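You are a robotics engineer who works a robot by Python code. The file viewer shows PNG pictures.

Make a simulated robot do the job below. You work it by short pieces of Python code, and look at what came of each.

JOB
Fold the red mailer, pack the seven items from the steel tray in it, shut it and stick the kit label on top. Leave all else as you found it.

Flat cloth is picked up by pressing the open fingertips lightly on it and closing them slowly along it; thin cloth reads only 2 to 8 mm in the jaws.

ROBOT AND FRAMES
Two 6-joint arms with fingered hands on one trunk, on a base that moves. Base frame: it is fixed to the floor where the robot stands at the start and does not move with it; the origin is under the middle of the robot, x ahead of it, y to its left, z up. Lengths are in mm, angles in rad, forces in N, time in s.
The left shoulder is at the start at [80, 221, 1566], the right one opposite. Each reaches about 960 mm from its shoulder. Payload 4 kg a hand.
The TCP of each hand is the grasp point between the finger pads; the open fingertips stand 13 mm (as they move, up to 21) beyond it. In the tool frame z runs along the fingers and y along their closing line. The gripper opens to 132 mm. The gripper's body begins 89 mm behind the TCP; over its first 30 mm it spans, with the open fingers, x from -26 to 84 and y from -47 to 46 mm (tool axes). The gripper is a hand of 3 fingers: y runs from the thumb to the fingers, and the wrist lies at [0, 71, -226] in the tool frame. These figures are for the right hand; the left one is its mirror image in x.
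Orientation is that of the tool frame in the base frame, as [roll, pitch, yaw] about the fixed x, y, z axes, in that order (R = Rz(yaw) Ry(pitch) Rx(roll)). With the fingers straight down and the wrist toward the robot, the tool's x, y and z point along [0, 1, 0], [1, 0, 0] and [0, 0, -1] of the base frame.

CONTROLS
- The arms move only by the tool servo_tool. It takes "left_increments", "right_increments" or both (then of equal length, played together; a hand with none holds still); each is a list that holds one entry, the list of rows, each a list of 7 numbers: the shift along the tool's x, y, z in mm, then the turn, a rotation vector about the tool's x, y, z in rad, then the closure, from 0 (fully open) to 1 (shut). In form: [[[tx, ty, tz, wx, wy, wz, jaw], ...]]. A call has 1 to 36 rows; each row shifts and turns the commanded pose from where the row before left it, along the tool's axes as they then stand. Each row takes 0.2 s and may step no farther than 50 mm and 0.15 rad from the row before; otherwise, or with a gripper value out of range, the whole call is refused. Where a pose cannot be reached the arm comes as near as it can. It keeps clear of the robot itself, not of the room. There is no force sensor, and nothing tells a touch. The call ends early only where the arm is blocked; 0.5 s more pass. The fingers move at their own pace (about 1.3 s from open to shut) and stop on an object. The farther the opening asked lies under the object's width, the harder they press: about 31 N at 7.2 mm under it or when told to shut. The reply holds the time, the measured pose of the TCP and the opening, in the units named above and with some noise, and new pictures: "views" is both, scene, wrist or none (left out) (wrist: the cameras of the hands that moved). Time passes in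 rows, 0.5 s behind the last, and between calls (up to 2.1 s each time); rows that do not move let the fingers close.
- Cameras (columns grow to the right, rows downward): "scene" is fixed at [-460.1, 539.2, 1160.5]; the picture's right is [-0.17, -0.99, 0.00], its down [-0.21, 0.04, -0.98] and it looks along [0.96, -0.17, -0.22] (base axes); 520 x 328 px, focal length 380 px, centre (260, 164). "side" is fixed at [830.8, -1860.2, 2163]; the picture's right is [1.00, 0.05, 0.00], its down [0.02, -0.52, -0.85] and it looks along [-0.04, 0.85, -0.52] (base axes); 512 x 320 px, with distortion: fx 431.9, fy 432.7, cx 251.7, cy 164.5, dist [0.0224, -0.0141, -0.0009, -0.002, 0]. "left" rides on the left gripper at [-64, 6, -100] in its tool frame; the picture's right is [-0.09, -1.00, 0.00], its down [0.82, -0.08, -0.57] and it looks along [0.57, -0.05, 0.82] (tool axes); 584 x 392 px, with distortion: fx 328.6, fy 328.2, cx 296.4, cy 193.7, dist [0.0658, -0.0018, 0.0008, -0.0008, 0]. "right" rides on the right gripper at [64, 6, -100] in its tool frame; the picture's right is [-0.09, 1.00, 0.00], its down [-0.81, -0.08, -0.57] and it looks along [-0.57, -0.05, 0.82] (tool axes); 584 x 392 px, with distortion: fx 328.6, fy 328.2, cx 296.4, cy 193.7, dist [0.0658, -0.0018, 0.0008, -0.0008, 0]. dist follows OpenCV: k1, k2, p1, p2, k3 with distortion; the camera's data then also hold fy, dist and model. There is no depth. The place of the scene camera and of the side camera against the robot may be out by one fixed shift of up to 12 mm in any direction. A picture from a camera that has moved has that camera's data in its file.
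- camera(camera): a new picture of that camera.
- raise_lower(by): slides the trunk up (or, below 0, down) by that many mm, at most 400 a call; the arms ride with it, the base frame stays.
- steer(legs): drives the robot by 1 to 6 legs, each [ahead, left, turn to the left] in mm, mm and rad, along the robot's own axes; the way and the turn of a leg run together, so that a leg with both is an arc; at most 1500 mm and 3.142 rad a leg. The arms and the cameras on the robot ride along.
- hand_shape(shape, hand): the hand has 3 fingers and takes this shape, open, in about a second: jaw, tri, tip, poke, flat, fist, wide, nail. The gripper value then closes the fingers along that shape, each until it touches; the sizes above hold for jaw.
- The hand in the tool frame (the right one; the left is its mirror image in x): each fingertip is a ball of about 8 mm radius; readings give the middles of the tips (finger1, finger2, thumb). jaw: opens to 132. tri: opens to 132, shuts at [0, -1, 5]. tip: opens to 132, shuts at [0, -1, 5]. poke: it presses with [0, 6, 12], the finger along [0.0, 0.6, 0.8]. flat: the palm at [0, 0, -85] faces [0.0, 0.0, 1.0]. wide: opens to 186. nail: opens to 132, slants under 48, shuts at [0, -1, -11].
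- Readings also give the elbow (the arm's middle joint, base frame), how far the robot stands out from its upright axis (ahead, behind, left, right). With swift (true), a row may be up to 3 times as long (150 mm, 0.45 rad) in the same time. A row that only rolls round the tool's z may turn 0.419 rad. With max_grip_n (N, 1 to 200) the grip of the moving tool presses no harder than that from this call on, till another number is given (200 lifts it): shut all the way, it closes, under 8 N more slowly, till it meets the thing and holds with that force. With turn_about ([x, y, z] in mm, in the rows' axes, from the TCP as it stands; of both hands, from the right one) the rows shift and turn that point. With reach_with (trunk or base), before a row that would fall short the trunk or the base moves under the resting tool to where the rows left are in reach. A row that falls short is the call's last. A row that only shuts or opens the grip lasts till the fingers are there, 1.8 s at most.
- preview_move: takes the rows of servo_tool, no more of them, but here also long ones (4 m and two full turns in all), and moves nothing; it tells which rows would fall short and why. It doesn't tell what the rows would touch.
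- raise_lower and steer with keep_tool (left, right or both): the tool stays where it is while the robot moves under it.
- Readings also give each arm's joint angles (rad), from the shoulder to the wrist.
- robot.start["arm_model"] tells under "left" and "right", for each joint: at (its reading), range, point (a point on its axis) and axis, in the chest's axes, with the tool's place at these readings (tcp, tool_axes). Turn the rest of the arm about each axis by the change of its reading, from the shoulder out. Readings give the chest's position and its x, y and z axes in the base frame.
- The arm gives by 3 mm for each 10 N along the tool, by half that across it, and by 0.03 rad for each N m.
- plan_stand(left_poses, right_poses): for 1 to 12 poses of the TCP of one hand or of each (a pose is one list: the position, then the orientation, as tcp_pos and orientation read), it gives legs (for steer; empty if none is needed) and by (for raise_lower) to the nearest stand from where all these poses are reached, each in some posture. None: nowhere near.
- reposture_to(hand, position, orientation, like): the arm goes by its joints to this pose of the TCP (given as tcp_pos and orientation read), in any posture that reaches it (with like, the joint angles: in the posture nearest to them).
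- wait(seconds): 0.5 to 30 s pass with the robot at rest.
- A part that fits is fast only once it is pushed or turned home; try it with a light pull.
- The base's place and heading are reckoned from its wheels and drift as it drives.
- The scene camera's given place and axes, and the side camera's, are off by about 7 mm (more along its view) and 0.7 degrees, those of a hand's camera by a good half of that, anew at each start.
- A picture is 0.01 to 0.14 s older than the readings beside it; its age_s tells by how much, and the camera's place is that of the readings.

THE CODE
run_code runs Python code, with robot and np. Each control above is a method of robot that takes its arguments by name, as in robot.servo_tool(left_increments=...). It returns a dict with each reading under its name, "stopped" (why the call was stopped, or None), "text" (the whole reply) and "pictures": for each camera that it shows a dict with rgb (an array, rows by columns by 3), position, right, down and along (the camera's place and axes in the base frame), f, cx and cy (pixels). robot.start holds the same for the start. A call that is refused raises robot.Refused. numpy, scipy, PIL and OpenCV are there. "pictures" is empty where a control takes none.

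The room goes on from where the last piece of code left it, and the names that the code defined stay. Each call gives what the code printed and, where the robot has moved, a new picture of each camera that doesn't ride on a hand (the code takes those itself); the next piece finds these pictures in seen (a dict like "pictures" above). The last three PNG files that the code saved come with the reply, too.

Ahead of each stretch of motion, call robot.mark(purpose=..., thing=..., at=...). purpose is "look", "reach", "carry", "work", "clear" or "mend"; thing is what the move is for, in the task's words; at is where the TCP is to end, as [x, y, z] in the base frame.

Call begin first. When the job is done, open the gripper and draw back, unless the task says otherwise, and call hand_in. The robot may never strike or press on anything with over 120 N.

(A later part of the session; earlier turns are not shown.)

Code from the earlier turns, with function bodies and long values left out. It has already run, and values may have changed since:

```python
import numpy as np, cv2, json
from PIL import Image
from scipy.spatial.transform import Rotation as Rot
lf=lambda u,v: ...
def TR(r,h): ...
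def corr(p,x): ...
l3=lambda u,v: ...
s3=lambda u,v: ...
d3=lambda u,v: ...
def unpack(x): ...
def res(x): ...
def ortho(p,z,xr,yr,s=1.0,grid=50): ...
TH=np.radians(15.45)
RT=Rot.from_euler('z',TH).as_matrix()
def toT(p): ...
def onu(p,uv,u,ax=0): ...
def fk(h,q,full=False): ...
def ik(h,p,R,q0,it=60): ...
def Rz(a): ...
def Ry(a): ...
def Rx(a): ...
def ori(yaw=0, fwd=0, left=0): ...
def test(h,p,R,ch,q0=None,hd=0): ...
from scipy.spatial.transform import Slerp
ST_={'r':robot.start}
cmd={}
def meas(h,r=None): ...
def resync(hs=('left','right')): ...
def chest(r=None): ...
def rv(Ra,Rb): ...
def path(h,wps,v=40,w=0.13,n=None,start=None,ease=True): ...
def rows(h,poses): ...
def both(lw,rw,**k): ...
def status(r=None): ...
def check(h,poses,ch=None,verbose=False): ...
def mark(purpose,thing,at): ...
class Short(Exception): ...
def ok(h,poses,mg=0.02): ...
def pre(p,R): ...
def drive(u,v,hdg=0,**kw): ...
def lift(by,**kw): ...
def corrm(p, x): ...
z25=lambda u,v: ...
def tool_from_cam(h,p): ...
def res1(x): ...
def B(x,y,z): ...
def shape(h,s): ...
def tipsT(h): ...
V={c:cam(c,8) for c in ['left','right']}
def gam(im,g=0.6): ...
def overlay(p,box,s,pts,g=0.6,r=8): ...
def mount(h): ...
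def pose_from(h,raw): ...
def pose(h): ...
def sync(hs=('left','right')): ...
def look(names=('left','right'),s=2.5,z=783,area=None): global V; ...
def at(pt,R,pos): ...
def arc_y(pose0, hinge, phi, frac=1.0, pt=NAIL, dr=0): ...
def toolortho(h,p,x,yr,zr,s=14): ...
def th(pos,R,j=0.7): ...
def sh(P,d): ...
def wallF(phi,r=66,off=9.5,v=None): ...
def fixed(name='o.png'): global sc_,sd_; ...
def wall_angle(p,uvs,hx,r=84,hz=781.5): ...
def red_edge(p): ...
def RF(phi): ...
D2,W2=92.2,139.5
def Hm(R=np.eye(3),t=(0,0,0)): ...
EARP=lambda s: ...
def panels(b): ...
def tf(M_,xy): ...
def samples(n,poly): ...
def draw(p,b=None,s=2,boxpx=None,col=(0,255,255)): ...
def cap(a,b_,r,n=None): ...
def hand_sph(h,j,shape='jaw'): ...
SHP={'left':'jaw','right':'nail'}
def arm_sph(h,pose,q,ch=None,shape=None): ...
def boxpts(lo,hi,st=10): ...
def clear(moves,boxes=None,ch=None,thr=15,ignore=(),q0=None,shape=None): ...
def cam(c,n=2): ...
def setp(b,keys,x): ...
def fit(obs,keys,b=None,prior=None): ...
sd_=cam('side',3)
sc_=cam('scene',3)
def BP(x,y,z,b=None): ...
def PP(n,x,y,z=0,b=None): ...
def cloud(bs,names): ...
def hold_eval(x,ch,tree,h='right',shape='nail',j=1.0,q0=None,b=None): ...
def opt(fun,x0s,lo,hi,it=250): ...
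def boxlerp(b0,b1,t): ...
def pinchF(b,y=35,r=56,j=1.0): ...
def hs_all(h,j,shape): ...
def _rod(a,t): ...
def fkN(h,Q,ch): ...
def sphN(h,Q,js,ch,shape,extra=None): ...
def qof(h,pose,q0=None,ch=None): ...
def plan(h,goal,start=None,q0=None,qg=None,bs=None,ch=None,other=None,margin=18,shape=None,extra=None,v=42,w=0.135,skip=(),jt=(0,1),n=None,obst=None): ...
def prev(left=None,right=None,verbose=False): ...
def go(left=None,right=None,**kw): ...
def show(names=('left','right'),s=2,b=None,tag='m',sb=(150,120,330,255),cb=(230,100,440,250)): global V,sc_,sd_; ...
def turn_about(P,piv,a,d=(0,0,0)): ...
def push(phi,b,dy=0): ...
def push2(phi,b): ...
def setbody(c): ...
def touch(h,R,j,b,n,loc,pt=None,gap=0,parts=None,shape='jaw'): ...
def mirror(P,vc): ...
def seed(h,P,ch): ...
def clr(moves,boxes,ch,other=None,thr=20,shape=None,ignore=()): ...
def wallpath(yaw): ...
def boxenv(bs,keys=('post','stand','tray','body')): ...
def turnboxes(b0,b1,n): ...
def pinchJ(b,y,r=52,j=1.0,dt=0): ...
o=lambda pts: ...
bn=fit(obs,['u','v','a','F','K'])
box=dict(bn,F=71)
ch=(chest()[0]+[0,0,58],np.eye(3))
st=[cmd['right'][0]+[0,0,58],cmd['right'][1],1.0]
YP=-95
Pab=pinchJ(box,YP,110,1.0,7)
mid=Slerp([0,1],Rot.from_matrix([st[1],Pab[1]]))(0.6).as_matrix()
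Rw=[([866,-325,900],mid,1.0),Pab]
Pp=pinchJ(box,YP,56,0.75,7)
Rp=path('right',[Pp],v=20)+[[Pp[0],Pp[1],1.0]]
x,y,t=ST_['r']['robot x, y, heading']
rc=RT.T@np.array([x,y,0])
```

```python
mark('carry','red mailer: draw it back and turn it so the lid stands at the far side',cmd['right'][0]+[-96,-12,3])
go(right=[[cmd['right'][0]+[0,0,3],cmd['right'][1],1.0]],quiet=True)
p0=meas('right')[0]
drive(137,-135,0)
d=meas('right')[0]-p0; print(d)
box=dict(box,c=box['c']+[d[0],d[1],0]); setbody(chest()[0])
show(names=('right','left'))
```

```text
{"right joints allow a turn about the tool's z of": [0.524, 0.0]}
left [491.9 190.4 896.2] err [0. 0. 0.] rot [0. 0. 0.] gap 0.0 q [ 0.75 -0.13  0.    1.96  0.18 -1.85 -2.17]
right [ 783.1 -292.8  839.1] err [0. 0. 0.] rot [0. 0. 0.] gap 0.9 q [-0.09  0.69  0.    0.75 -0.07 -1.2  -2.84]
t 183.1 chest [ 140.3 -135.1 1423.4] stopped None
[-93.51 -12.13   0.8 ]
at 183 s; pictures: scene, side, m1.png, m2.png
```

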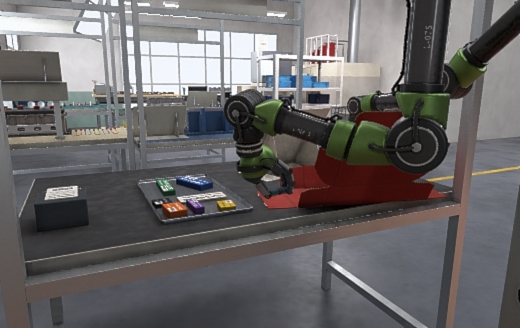

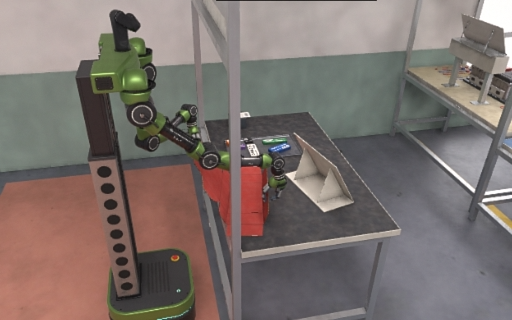

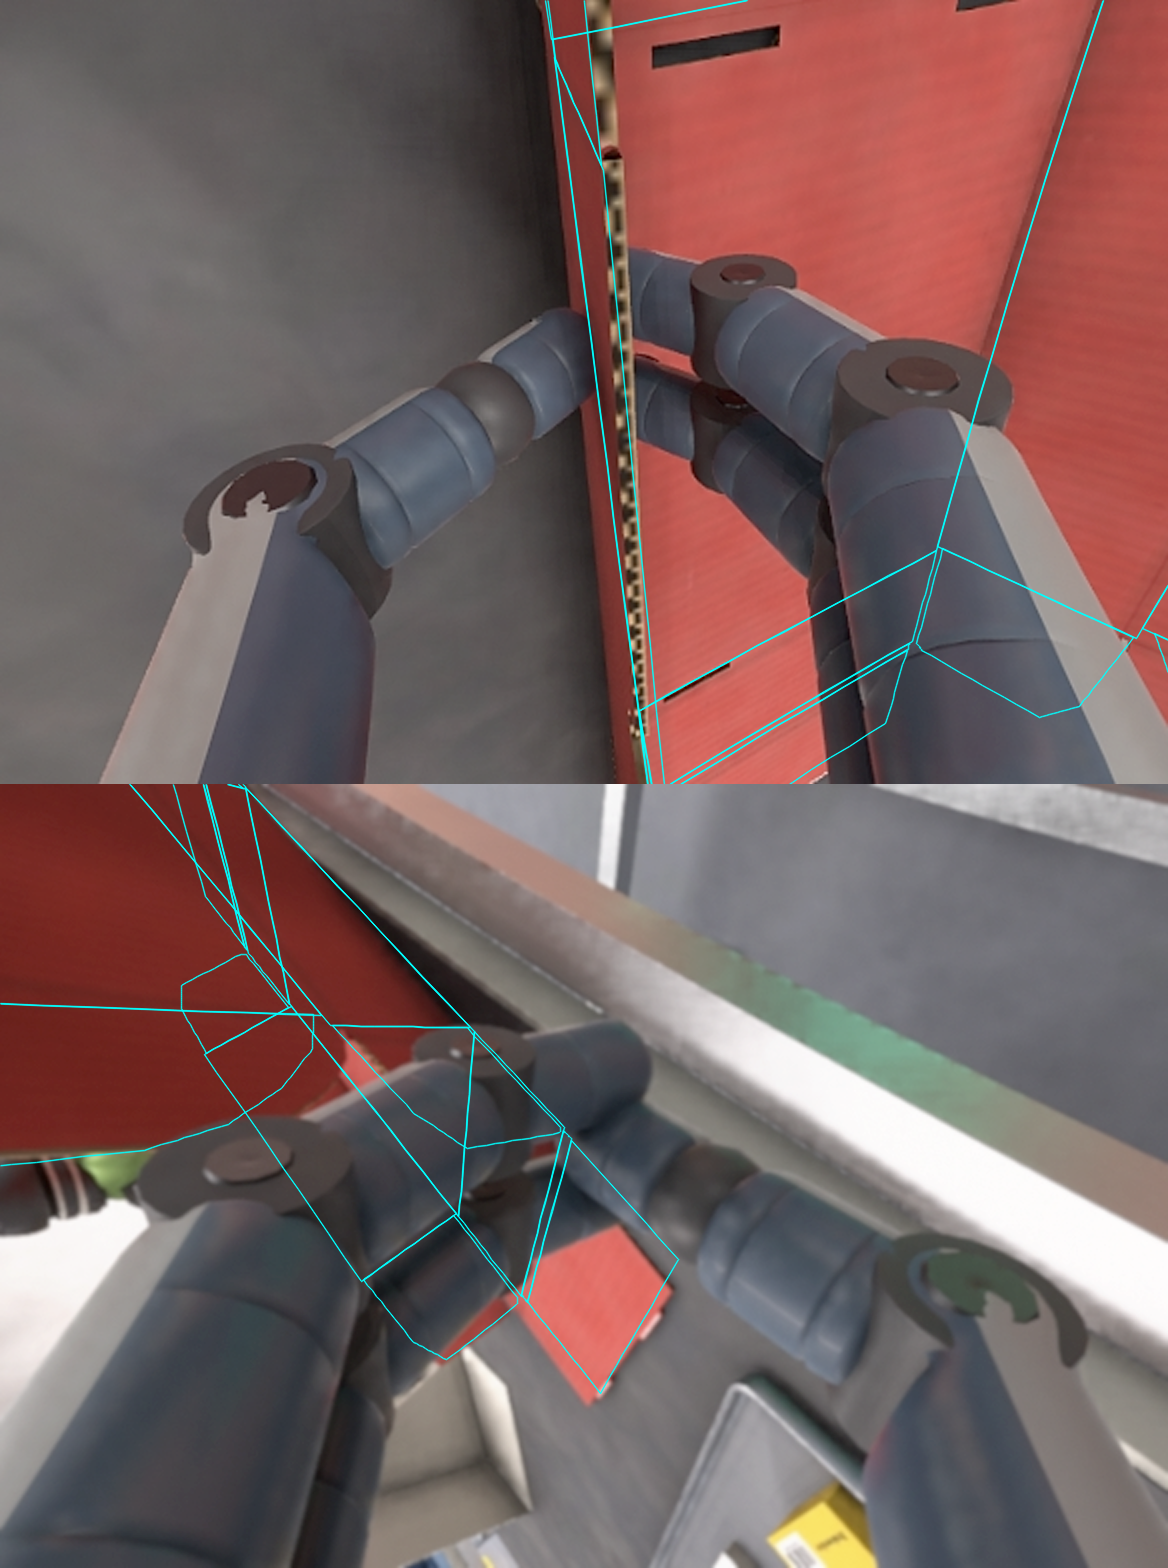

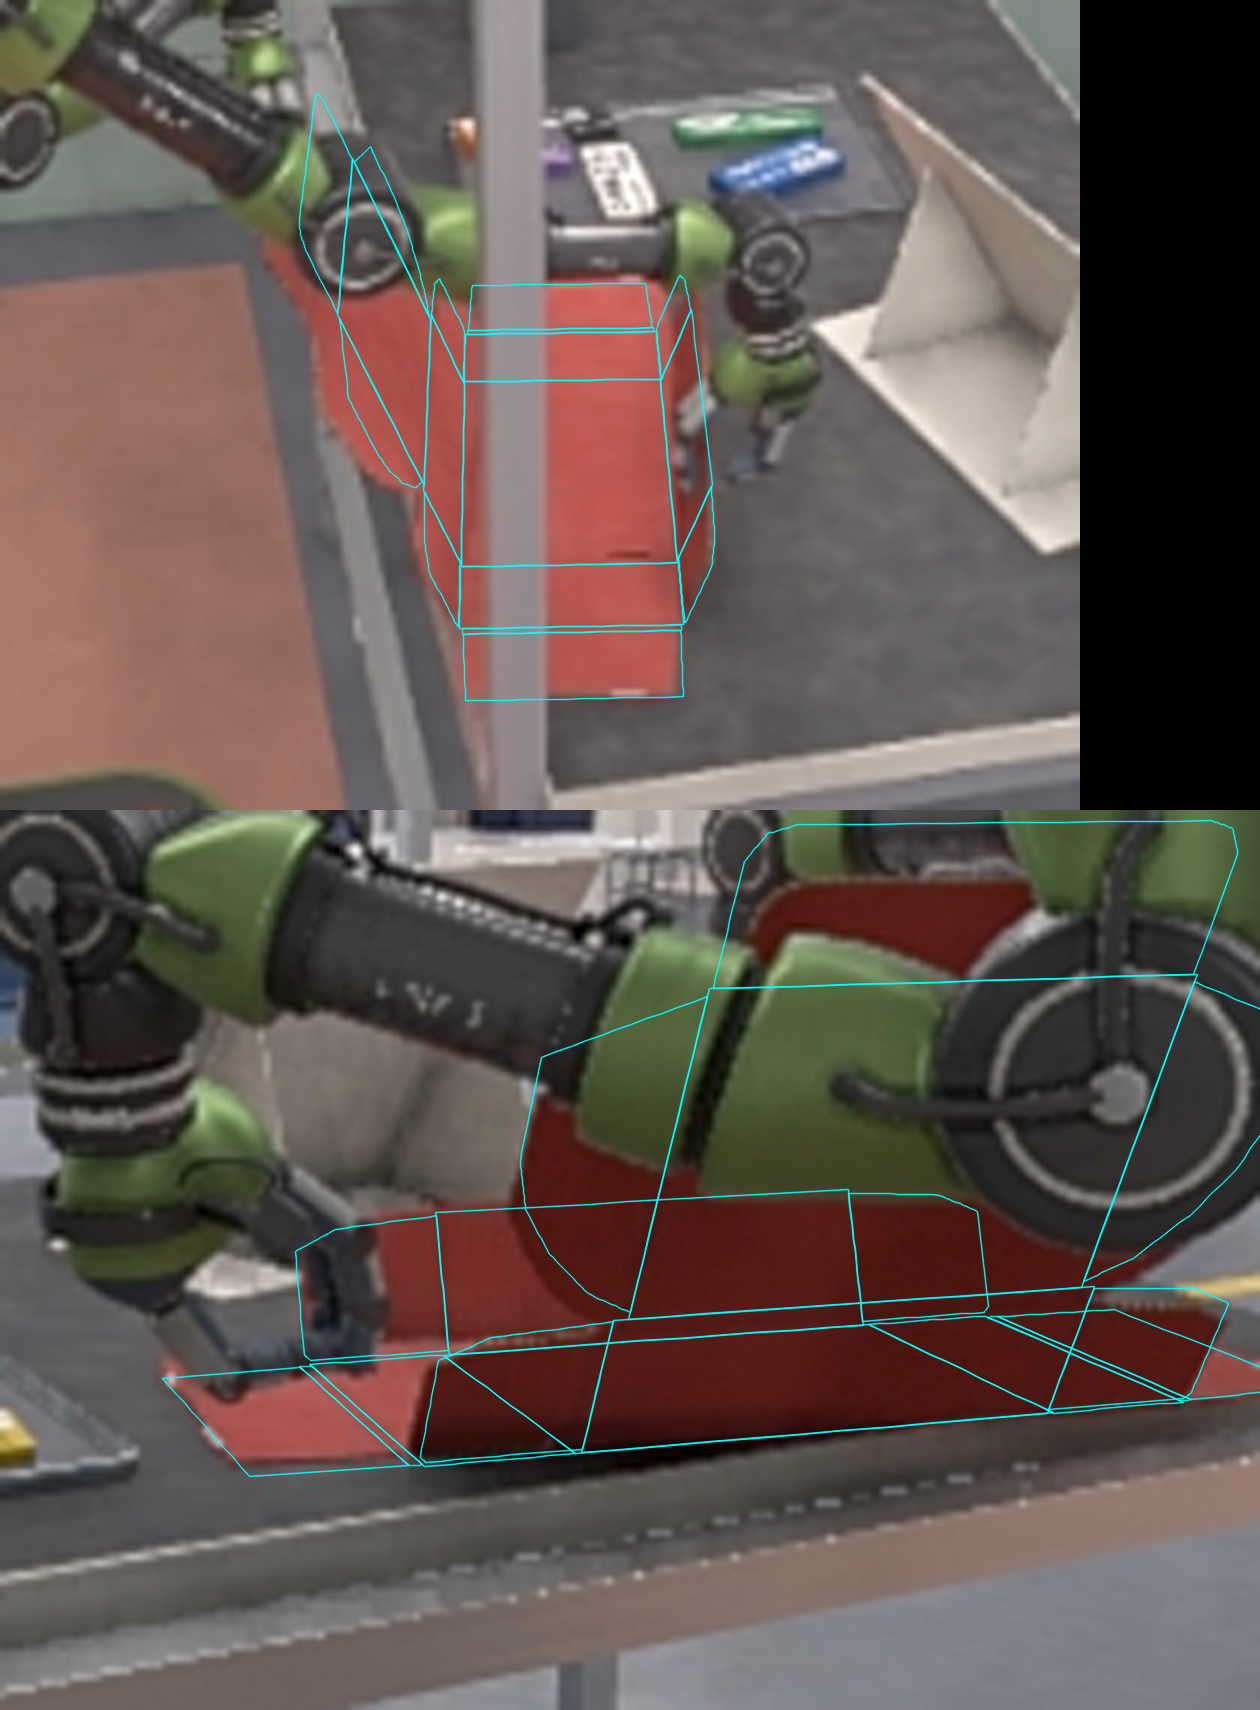

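```python
show(names=('right','left'))
```

```text
at 183 s; pictures: m1.png, m2.png
```

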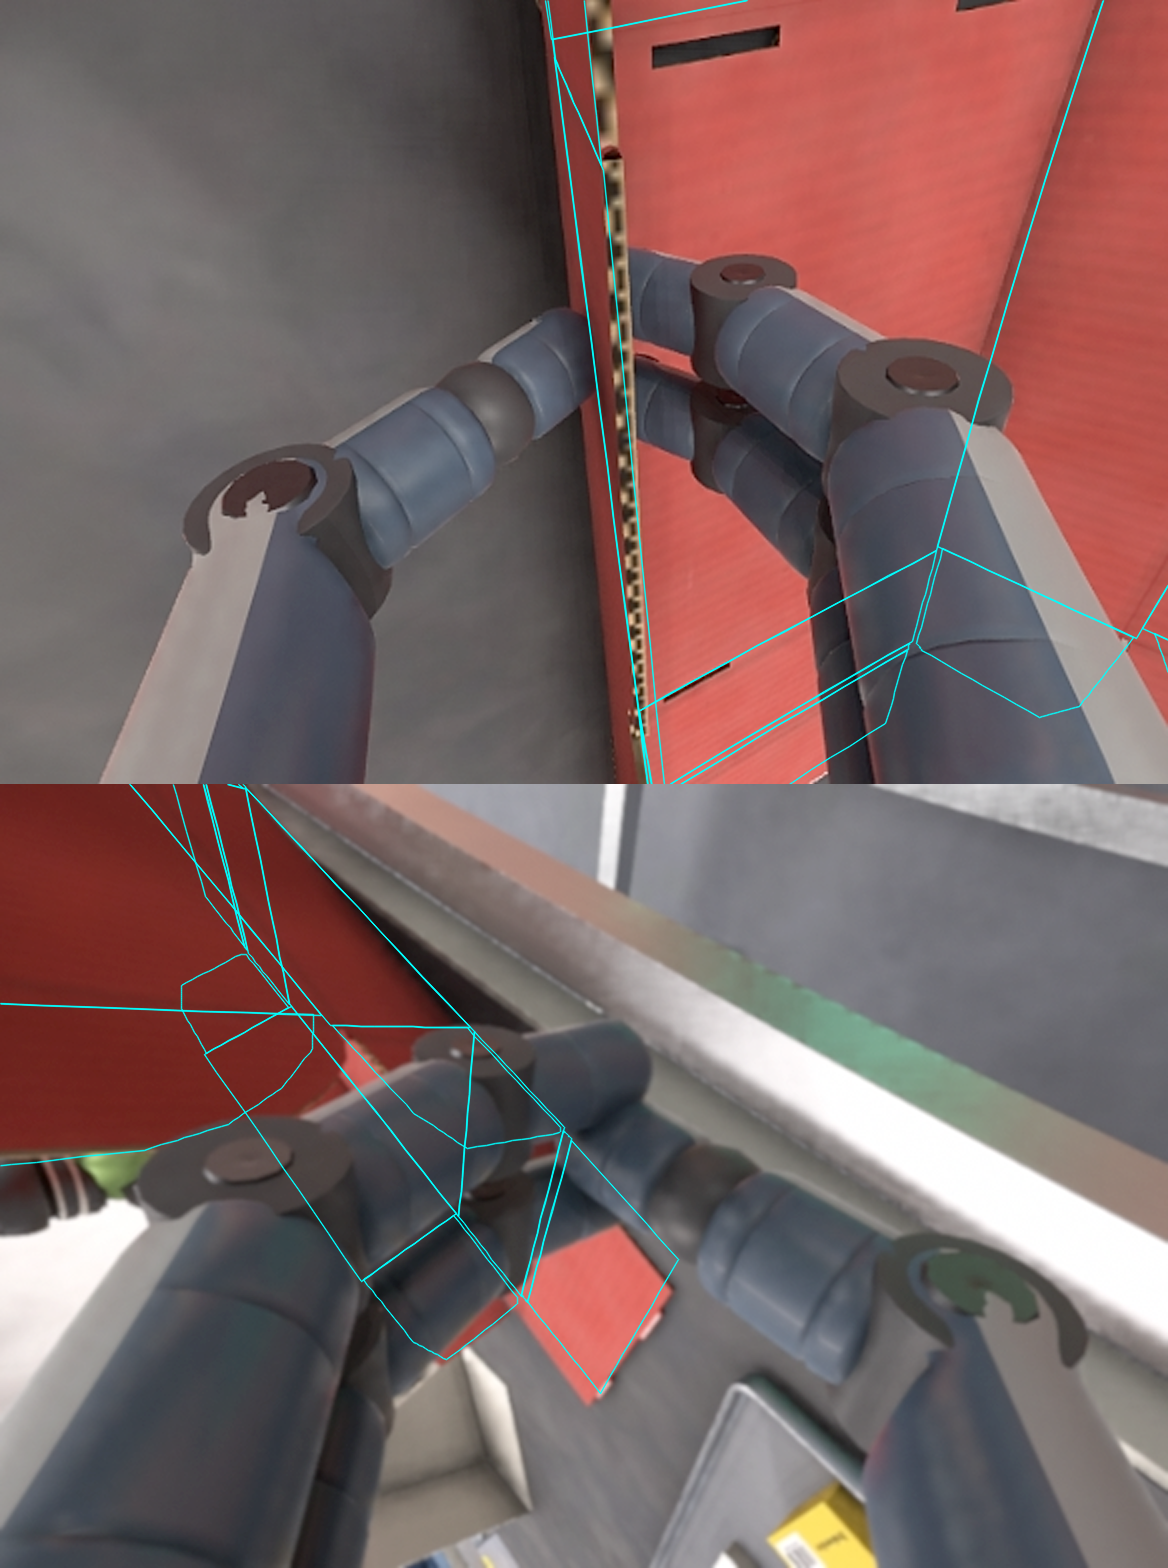

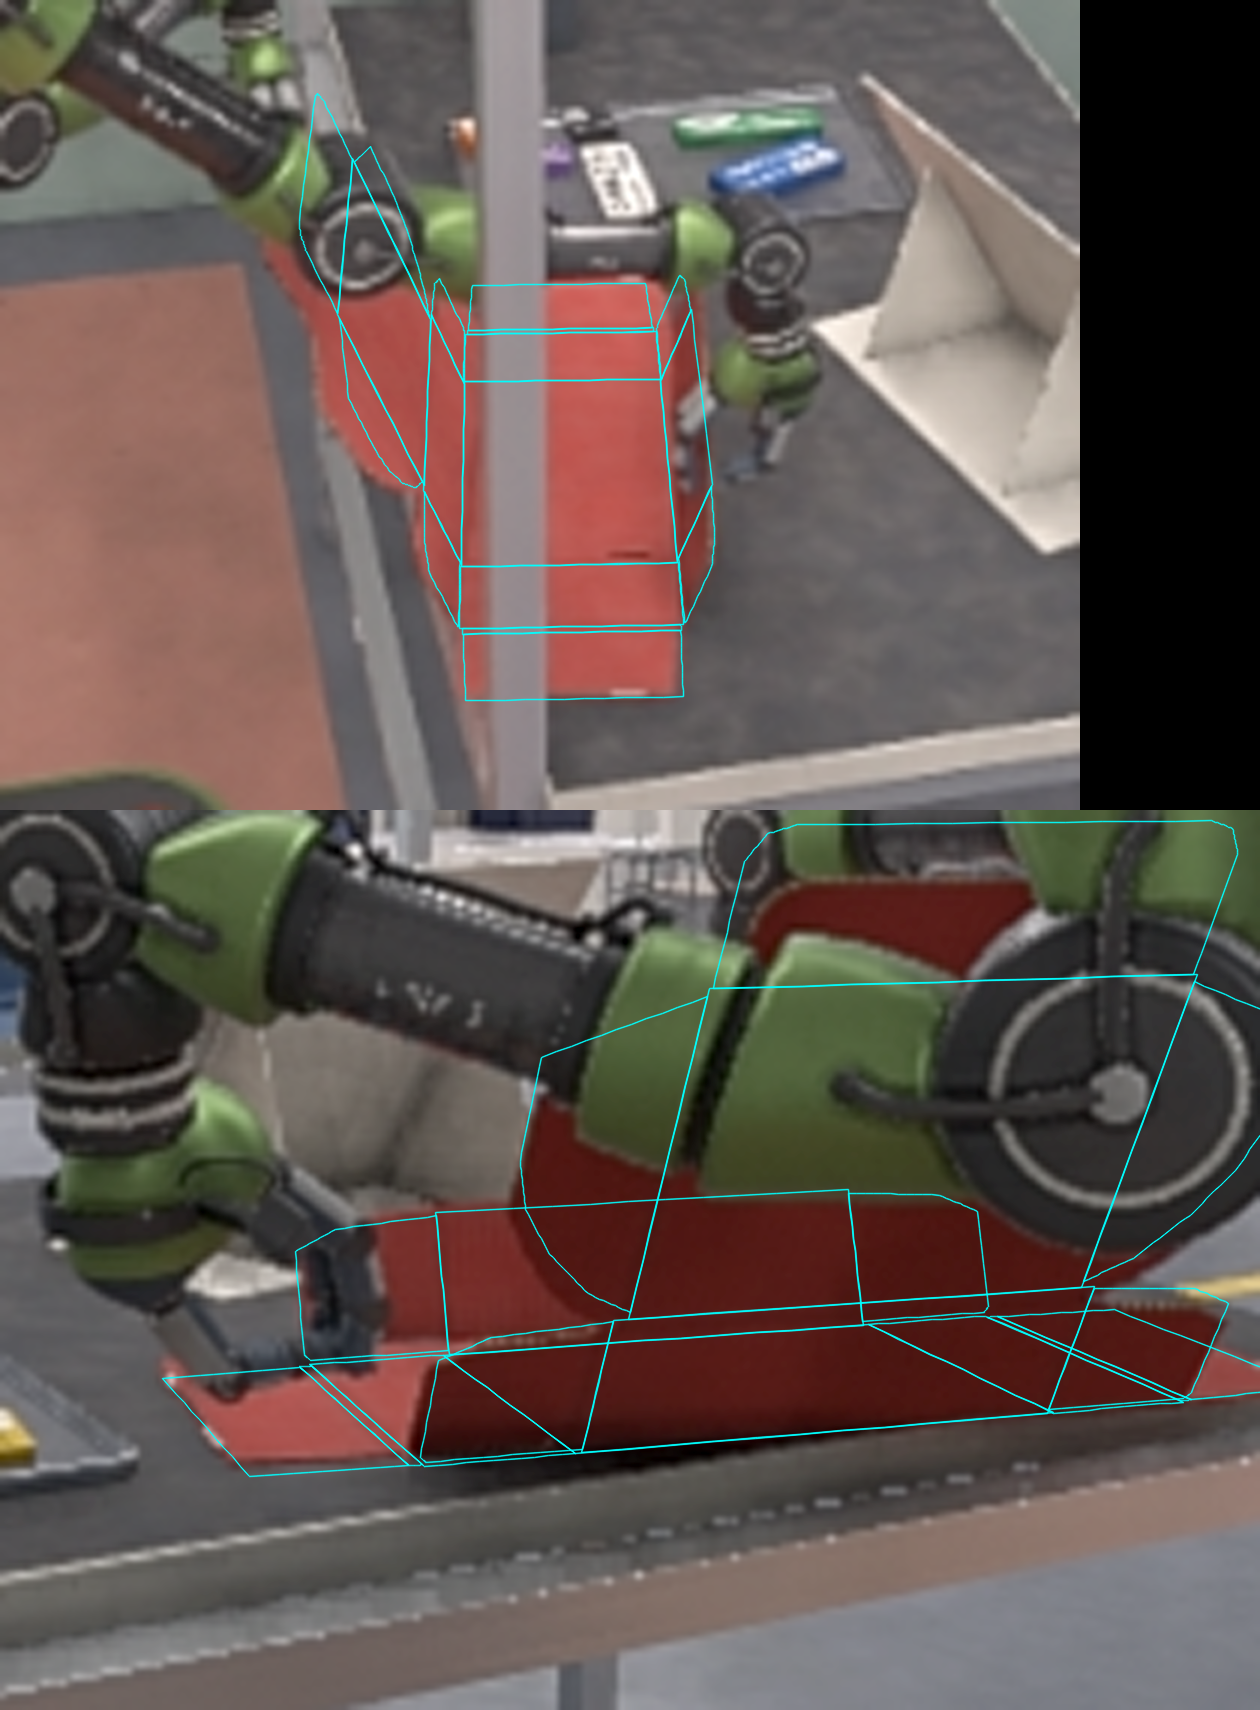

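```python
ST_['r']=robot.wait(seconds=1.0); status(); show(names=('right','left'))
```

```text
left [491.1 192.6 896.5] err [-0.8  2.2  0.3] rot [ 0.  -0.1  0.1] gap 0.0 q [ 0.75 -0.13  0.    1.96  0.18 -1.85 -2.17]
right [ 781.2 -293.5  839.7] err [-1.9 -0.7  0.6] rot [0. 0. 0.] gap 1.0 q [-0.09  0.69  0.    0.75 -0.07 -1.2  -2.84]
t 184.1 chest [ 140.  -135.  1422.6] stopped None
at 184 s; pictures: scene, side, m1.png, m2.png
```

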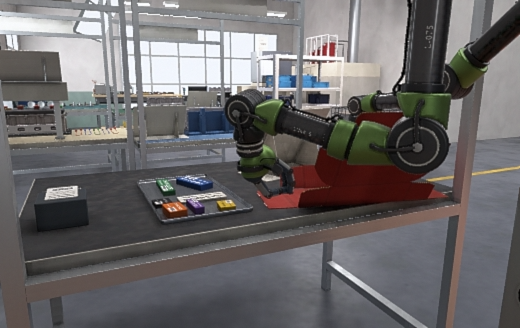

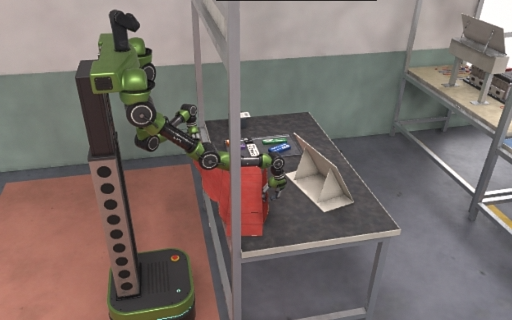

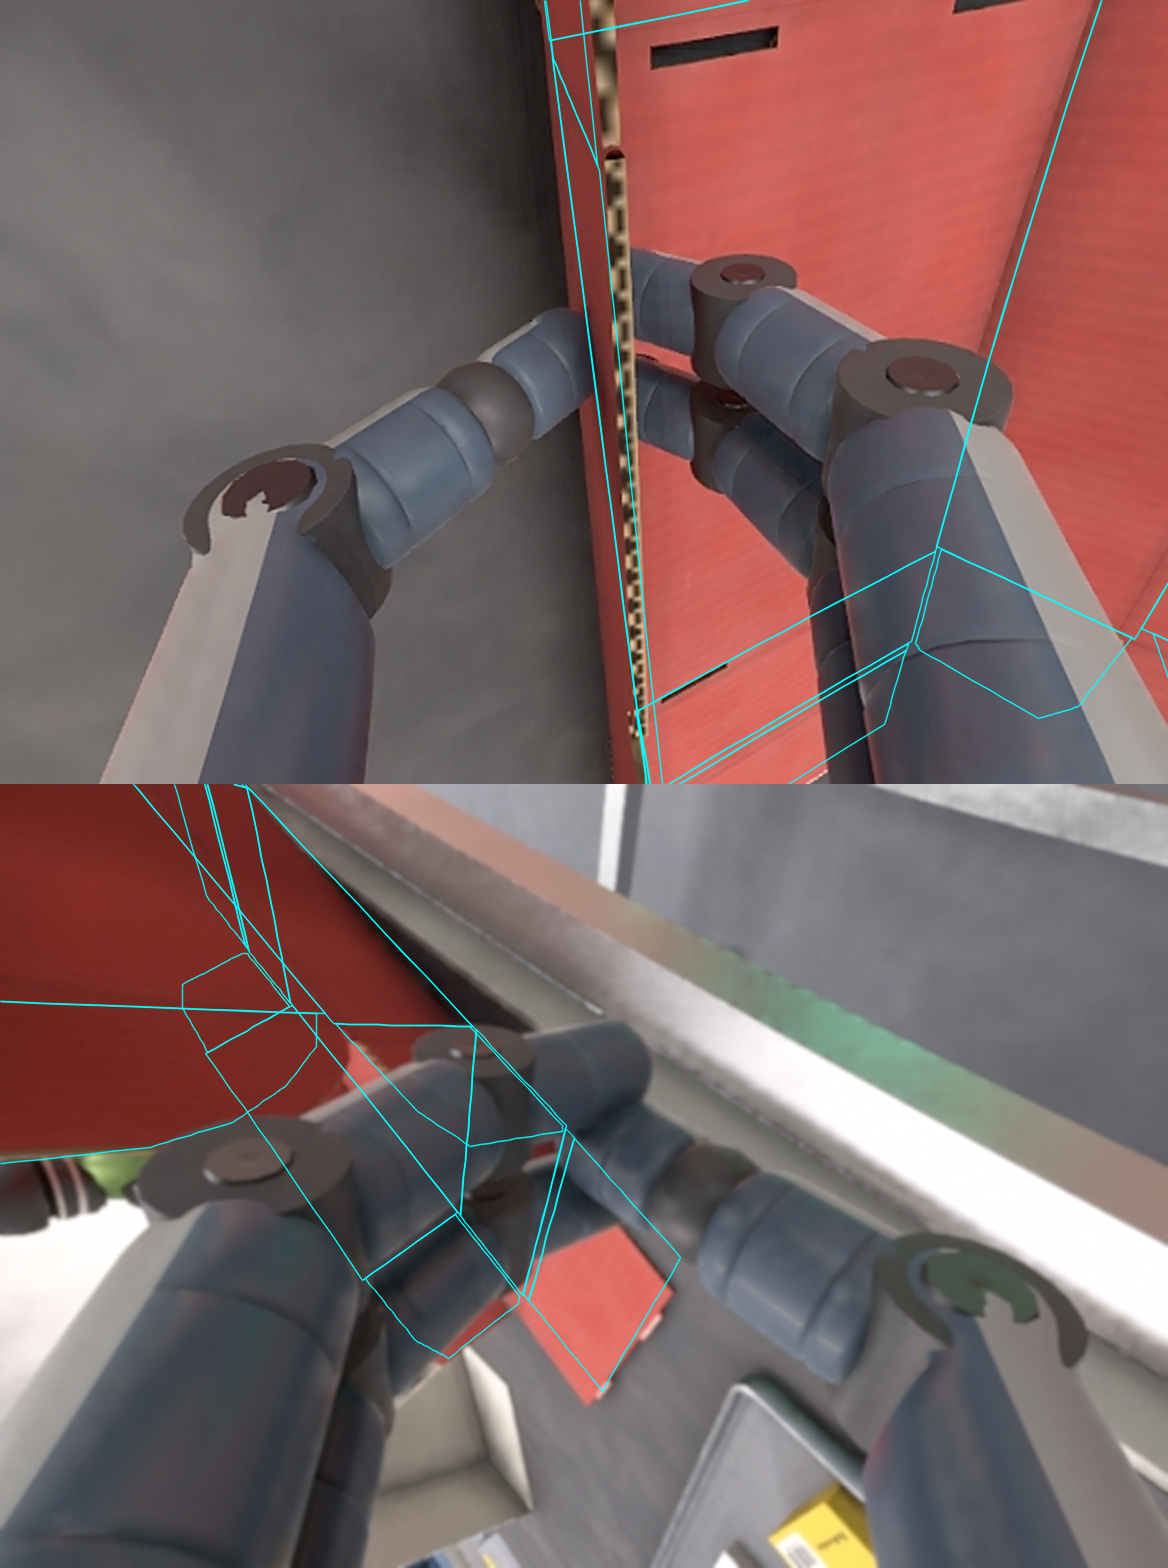

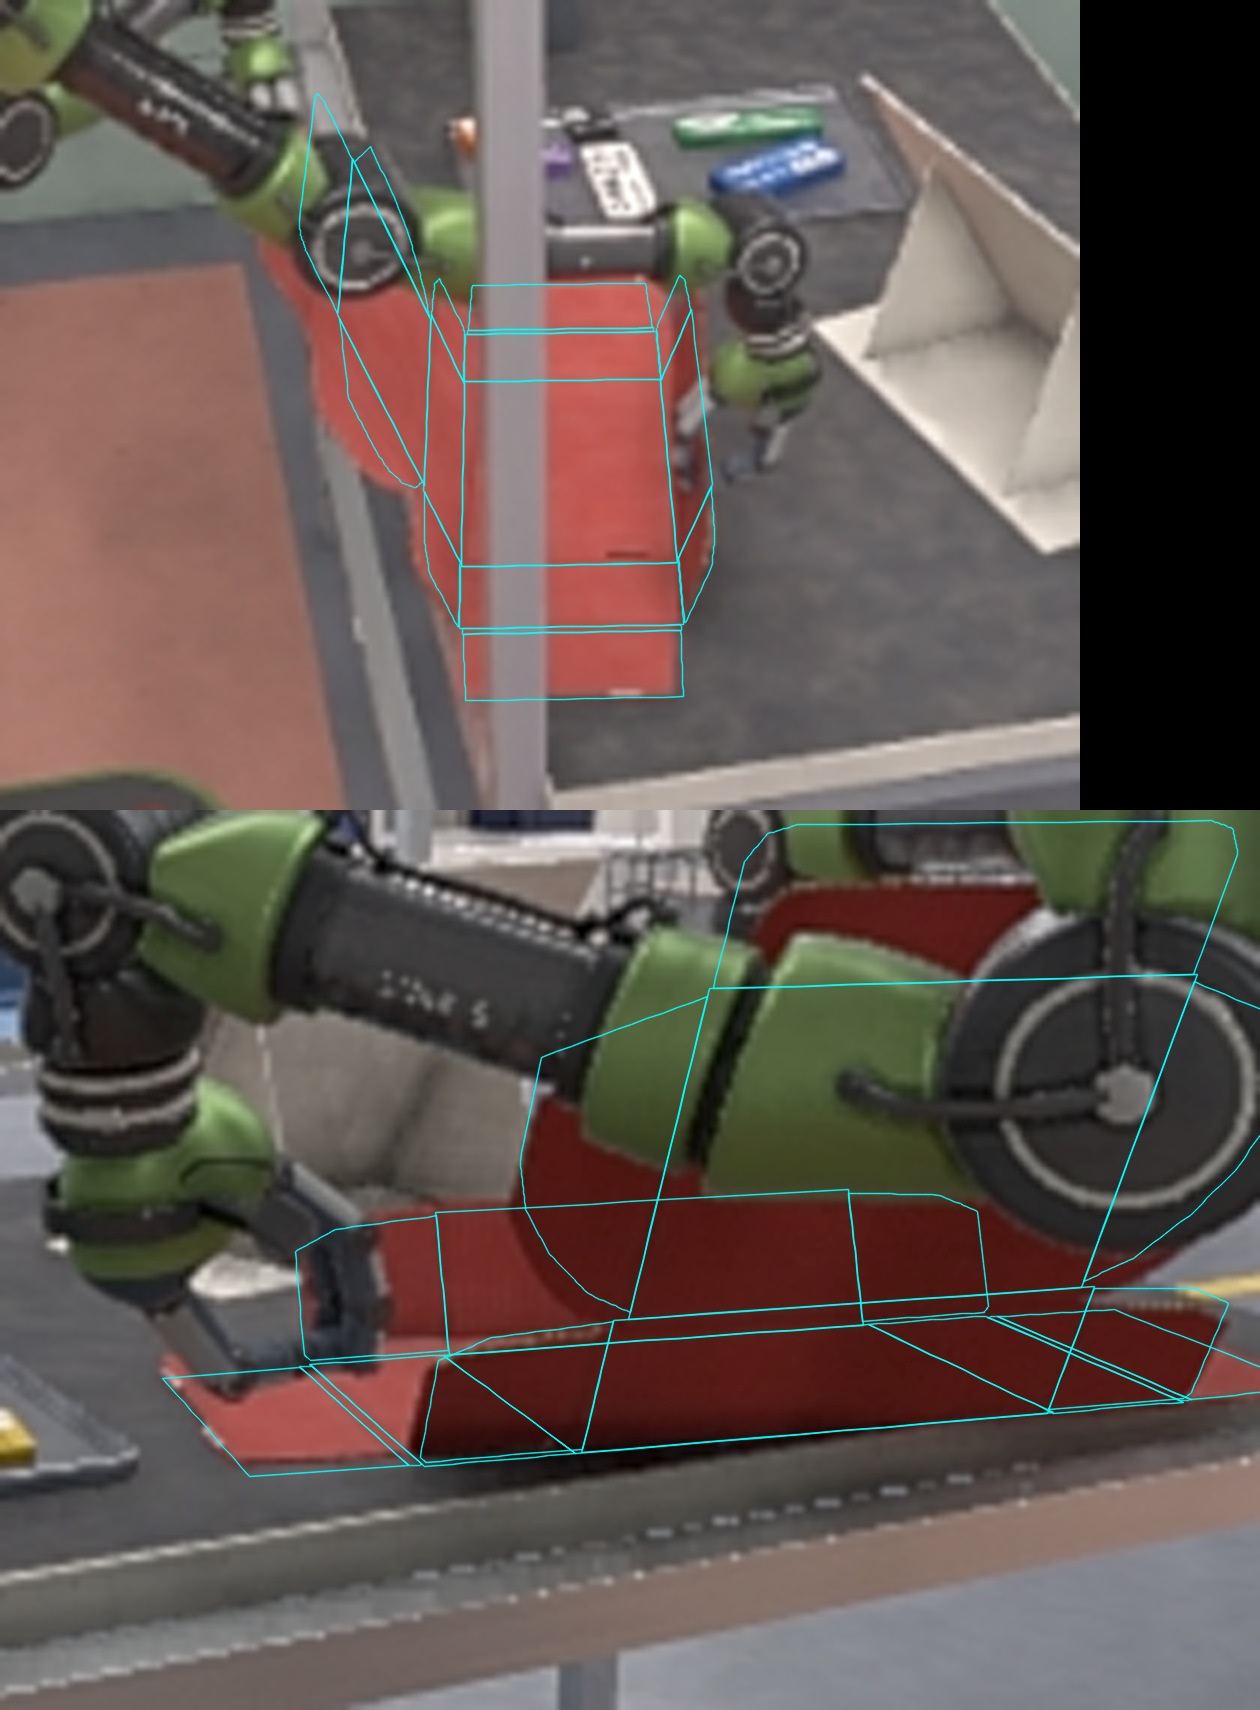

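```python
_setp=setp
def setp(b,keys,x):
    b=_setp(b,keys,x); b['tilt']=Rx(b.get('tx',0))@Ry(b.get('ty',0)); return b
box=dict(box,tx=0.,ty=0.)
SC=(6,230,100); SDz=(6,150,120)
oc=lambda pts:[(x,y-810) for x,y in pts]
sKL=np.sign(panels(box)['KL'][1][:,1].mean())
obs=[(V['right'],2,'base',[(67,-132.8,1)],[(652,58)]),(V['right'],2,'base',[(31,-132.8,1)],[(777,37)]),(V['right'],2,'base',[(31,132.8,1)],[(727,664)]),(V['right'],2,'base',[(67,132.8,1)],[(662,700)]),
 (V['right'],2,'base',[(-D2,-100,1),(-D2,100,1)],[(1120,20),(990,335)]),(V['right'],2,'F',[(84,-100,0),(84,100,0)],[(616,200),(638,680)]),
 (V['left'],2,'IL',[(82,-86.5,1)],o([(592,1400)])),(V['left'],2,'IL',[(82,-86.5,1),(82,86.5,1)],o([(670,1296)])),
 (sc_,SC,'T',[(79,-100,0),(79,100,0)],oc([(830,885),(1020,884)])),(sc_,SC,'K',[(83,-100,0),(83,100,0)],oc([(590,1332),(1130,1304)])),
 (sc_,SC,'K',[(0,-100,0),(0,100,0)],oc([(450,1458),(560,1450),(1000,1413)])),(sd_,SDz,'DR',[(0,0,0)],[(412,490)])]
bn=fit(obs,['u','v','z','a','tx','ty','F','K','L'],box)
box=bn
a=draw(sd_,bn,6,(150,120,330,255)); c=draw(sc_,bn,6,(250,100,460,235))
Image.fromarray(np.vstack([np.pad(a,((0,0),(0,180),(0,0))),c])).save('m2.png')
```

```text
{'u': 697.5, 'v': -179.9, 'z': 785.6, 'a': -12.5, 'tx': -0.9, 'ty': -0.2, 'F': 72.5, 'K': 55.8, 'L': 4.9} rms px 0.85
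at 184 s; pictures: m2.png
```

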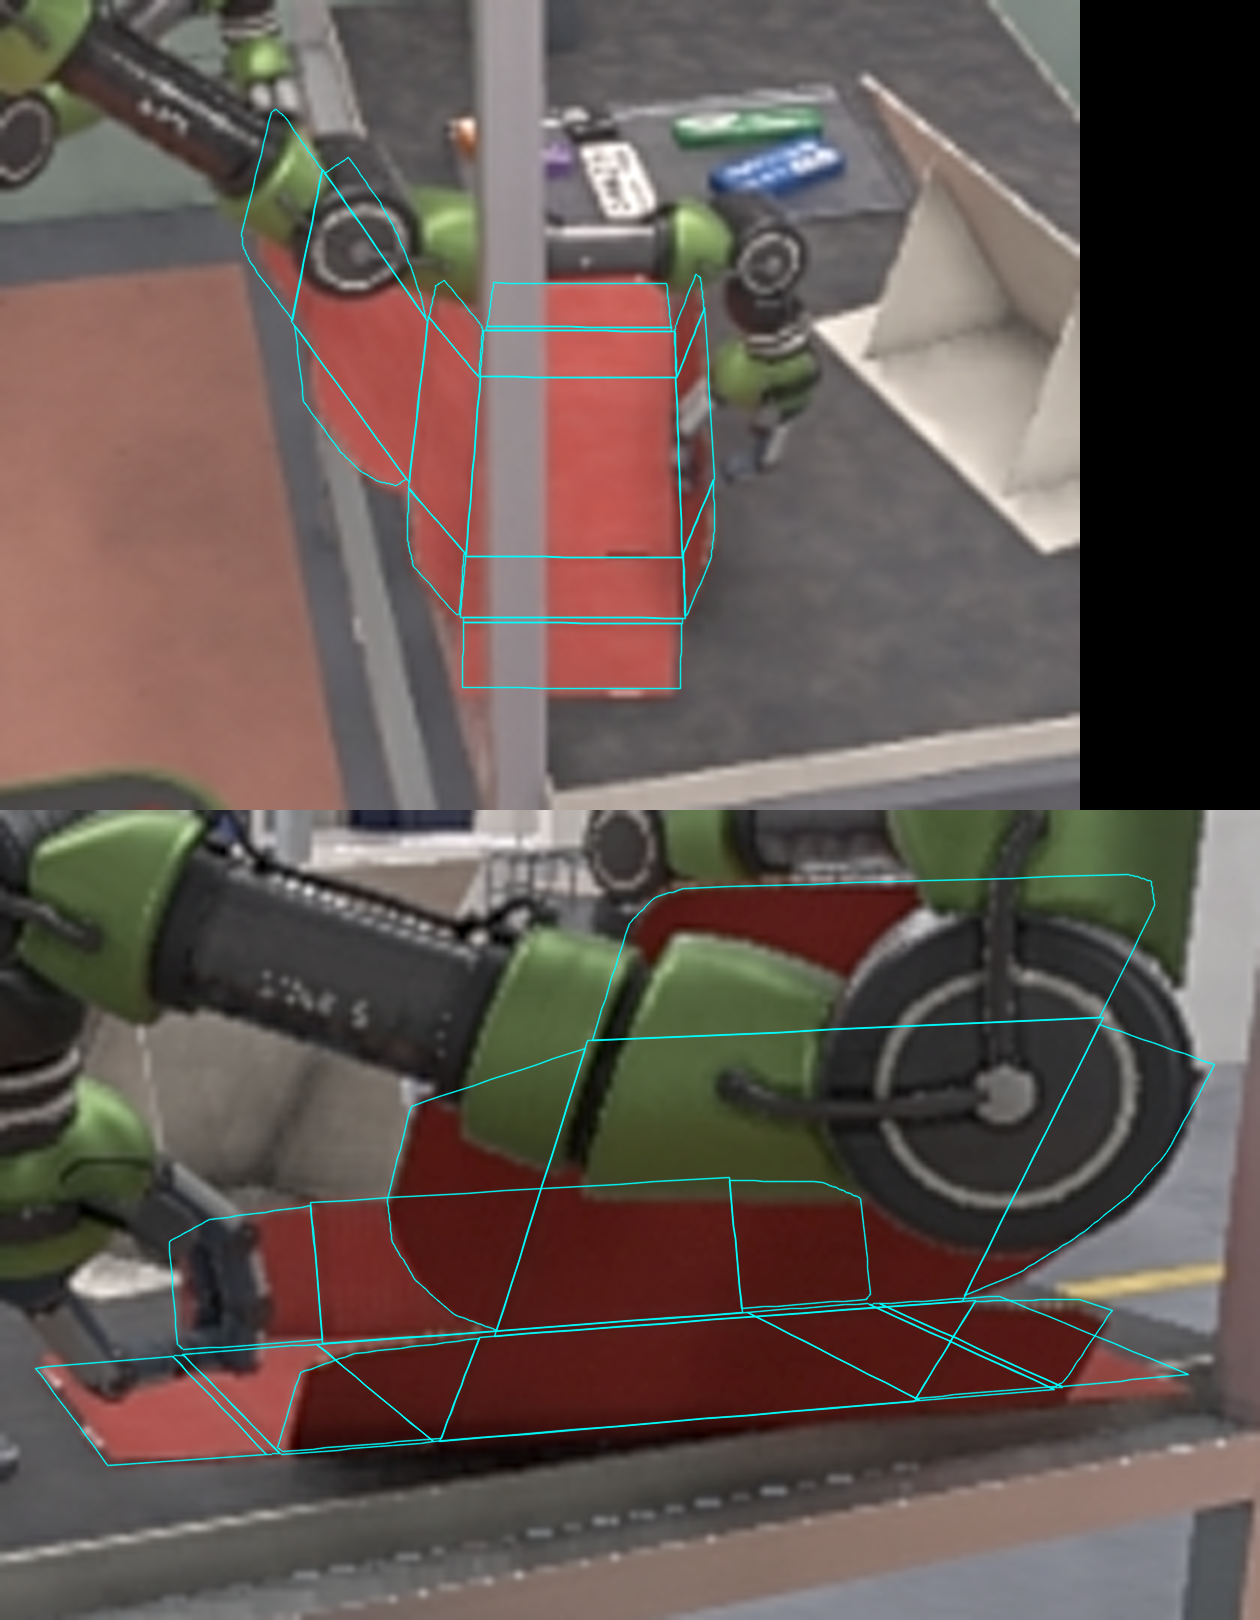

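```python
b0=dict(box,c=np.array([693.,-181,781.3]),K=57,L=2,tx=0.,ty=0.,tilt=np.eye(3),F=71)
P0=[cmd['right'][0].copy(),cmd['right'][1].copy(),1.0]
def held(P,bf,bt,dt=0):
    Rr=Rz(bt['a']-bf['a']); R=Rr@P[1]@Rx(-dt); tip=np.array([0,0,4.5])
    return [bt['c']+Rr@(P[0]+P[1]@tip-bf['c'])-R@tip,R,P[2]]
b2=dict(b0,c=np.array([635,-155,781.3]),a=-180)
def smooth(n):
    w=np.minimum(1,np.minimum(np.arange(1,n+1),np.arange(n,0,-1))/2.5); return np.cumsum(w)/w.sum()
def tb(t):
    s=min(1,t*3.0); return dict(b0,c=b0['c']+(b2['c']-b0['c'])*np.array([s*.5+.5*t,t,0]),a=b0['a']+(b2['a']-b0['a'])*t)
t1=smooth(13)*0.42; t2=0.42+smooth(17)*0.58
bs=[tb(t) for t in np.r_[t1,t2]]; Rp=[held(P0,b0,b,8*t) for b,t in zip(bs,np.r_[t1,t2])]
clear(dict(right=Rp),bs,thr=50,ignore=('F','FR','base')); boxenv(bs)
print(prev(right=Rp))
```

```text
r.elbow-body 41@17 | r.th-table 49@11
{'right': ('miss 0.0 margin 0.15', [-0.88, -0.02, 0.0, 1.75, 0.08, -1.8, 0.87])}
{'post': (43, 'IR', 3), 'stand': (22, 'IL', 7), 'tray': (27, 'IR', 27), 'body': (183, 'IR', 17)}
True
at 184 s; pictures: scene, side
```

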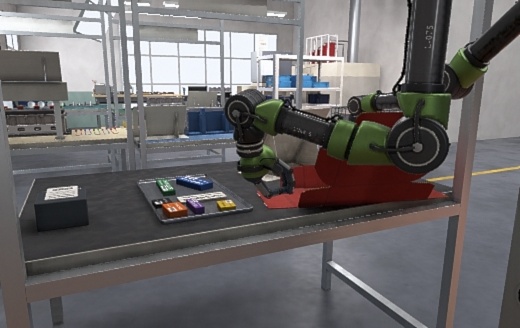

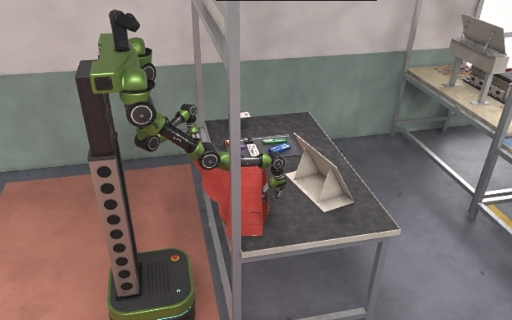

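```python
b2=dict(b0,c=np.array([635,-168,781.3]),a=-180)
def tb(t):
    s=min(1,t*3.5); return dict(b0,c=b0['c']+(b2['c']-b0['c'])*np.array([s*.62+.38*t,t,0]),a=b0['a']+(b2['a']-b0['a'])*t)
bs=[tb(t) for t in np.r_[t1,t2]]; Rp=[held(P0,b0,b,8*t) for b,t in zip(bs,np.r_[t1,t2])]
boxenv(bs)
mark('carry','red mailer: turn it so the lid stands at the far side',Rp[-1][0])
go(right=Rp[:13],quiet=False)
box=bs[12]
show(names=('right','left'),cb=(230,100,440,250))
```

```text
{'post': (42, 'IR', 3), 'stand': (30, 'IL', 6), 'tray': (39, 'IR', 27), 'body': (180, 'IR', 17)}
{"right joints allow a turn about the tool's z of": [0.349, -1.222]}
left [491.2 192.5 896.5] err [-0.7  2.1  0.3] rot [ 0.1 -0.1  0.1] gap 0.0 q [ 0.75 -0.13  0.    1.96  0.18 -1.84 -2.17]
right [ 570.4 -299.4  841. ] err [-2.5 -1.2  2. ] rot [0.2 0.  0.1] gap 0.6 q [-0.02 -0.05  0.    1.81 -0.18 -1.72 -1.73]
t 187.4 chest [ 138.9 -134.1 1423.3] stopped None
at 187 s; pictures: scene, side, m1.png, m2.png
```

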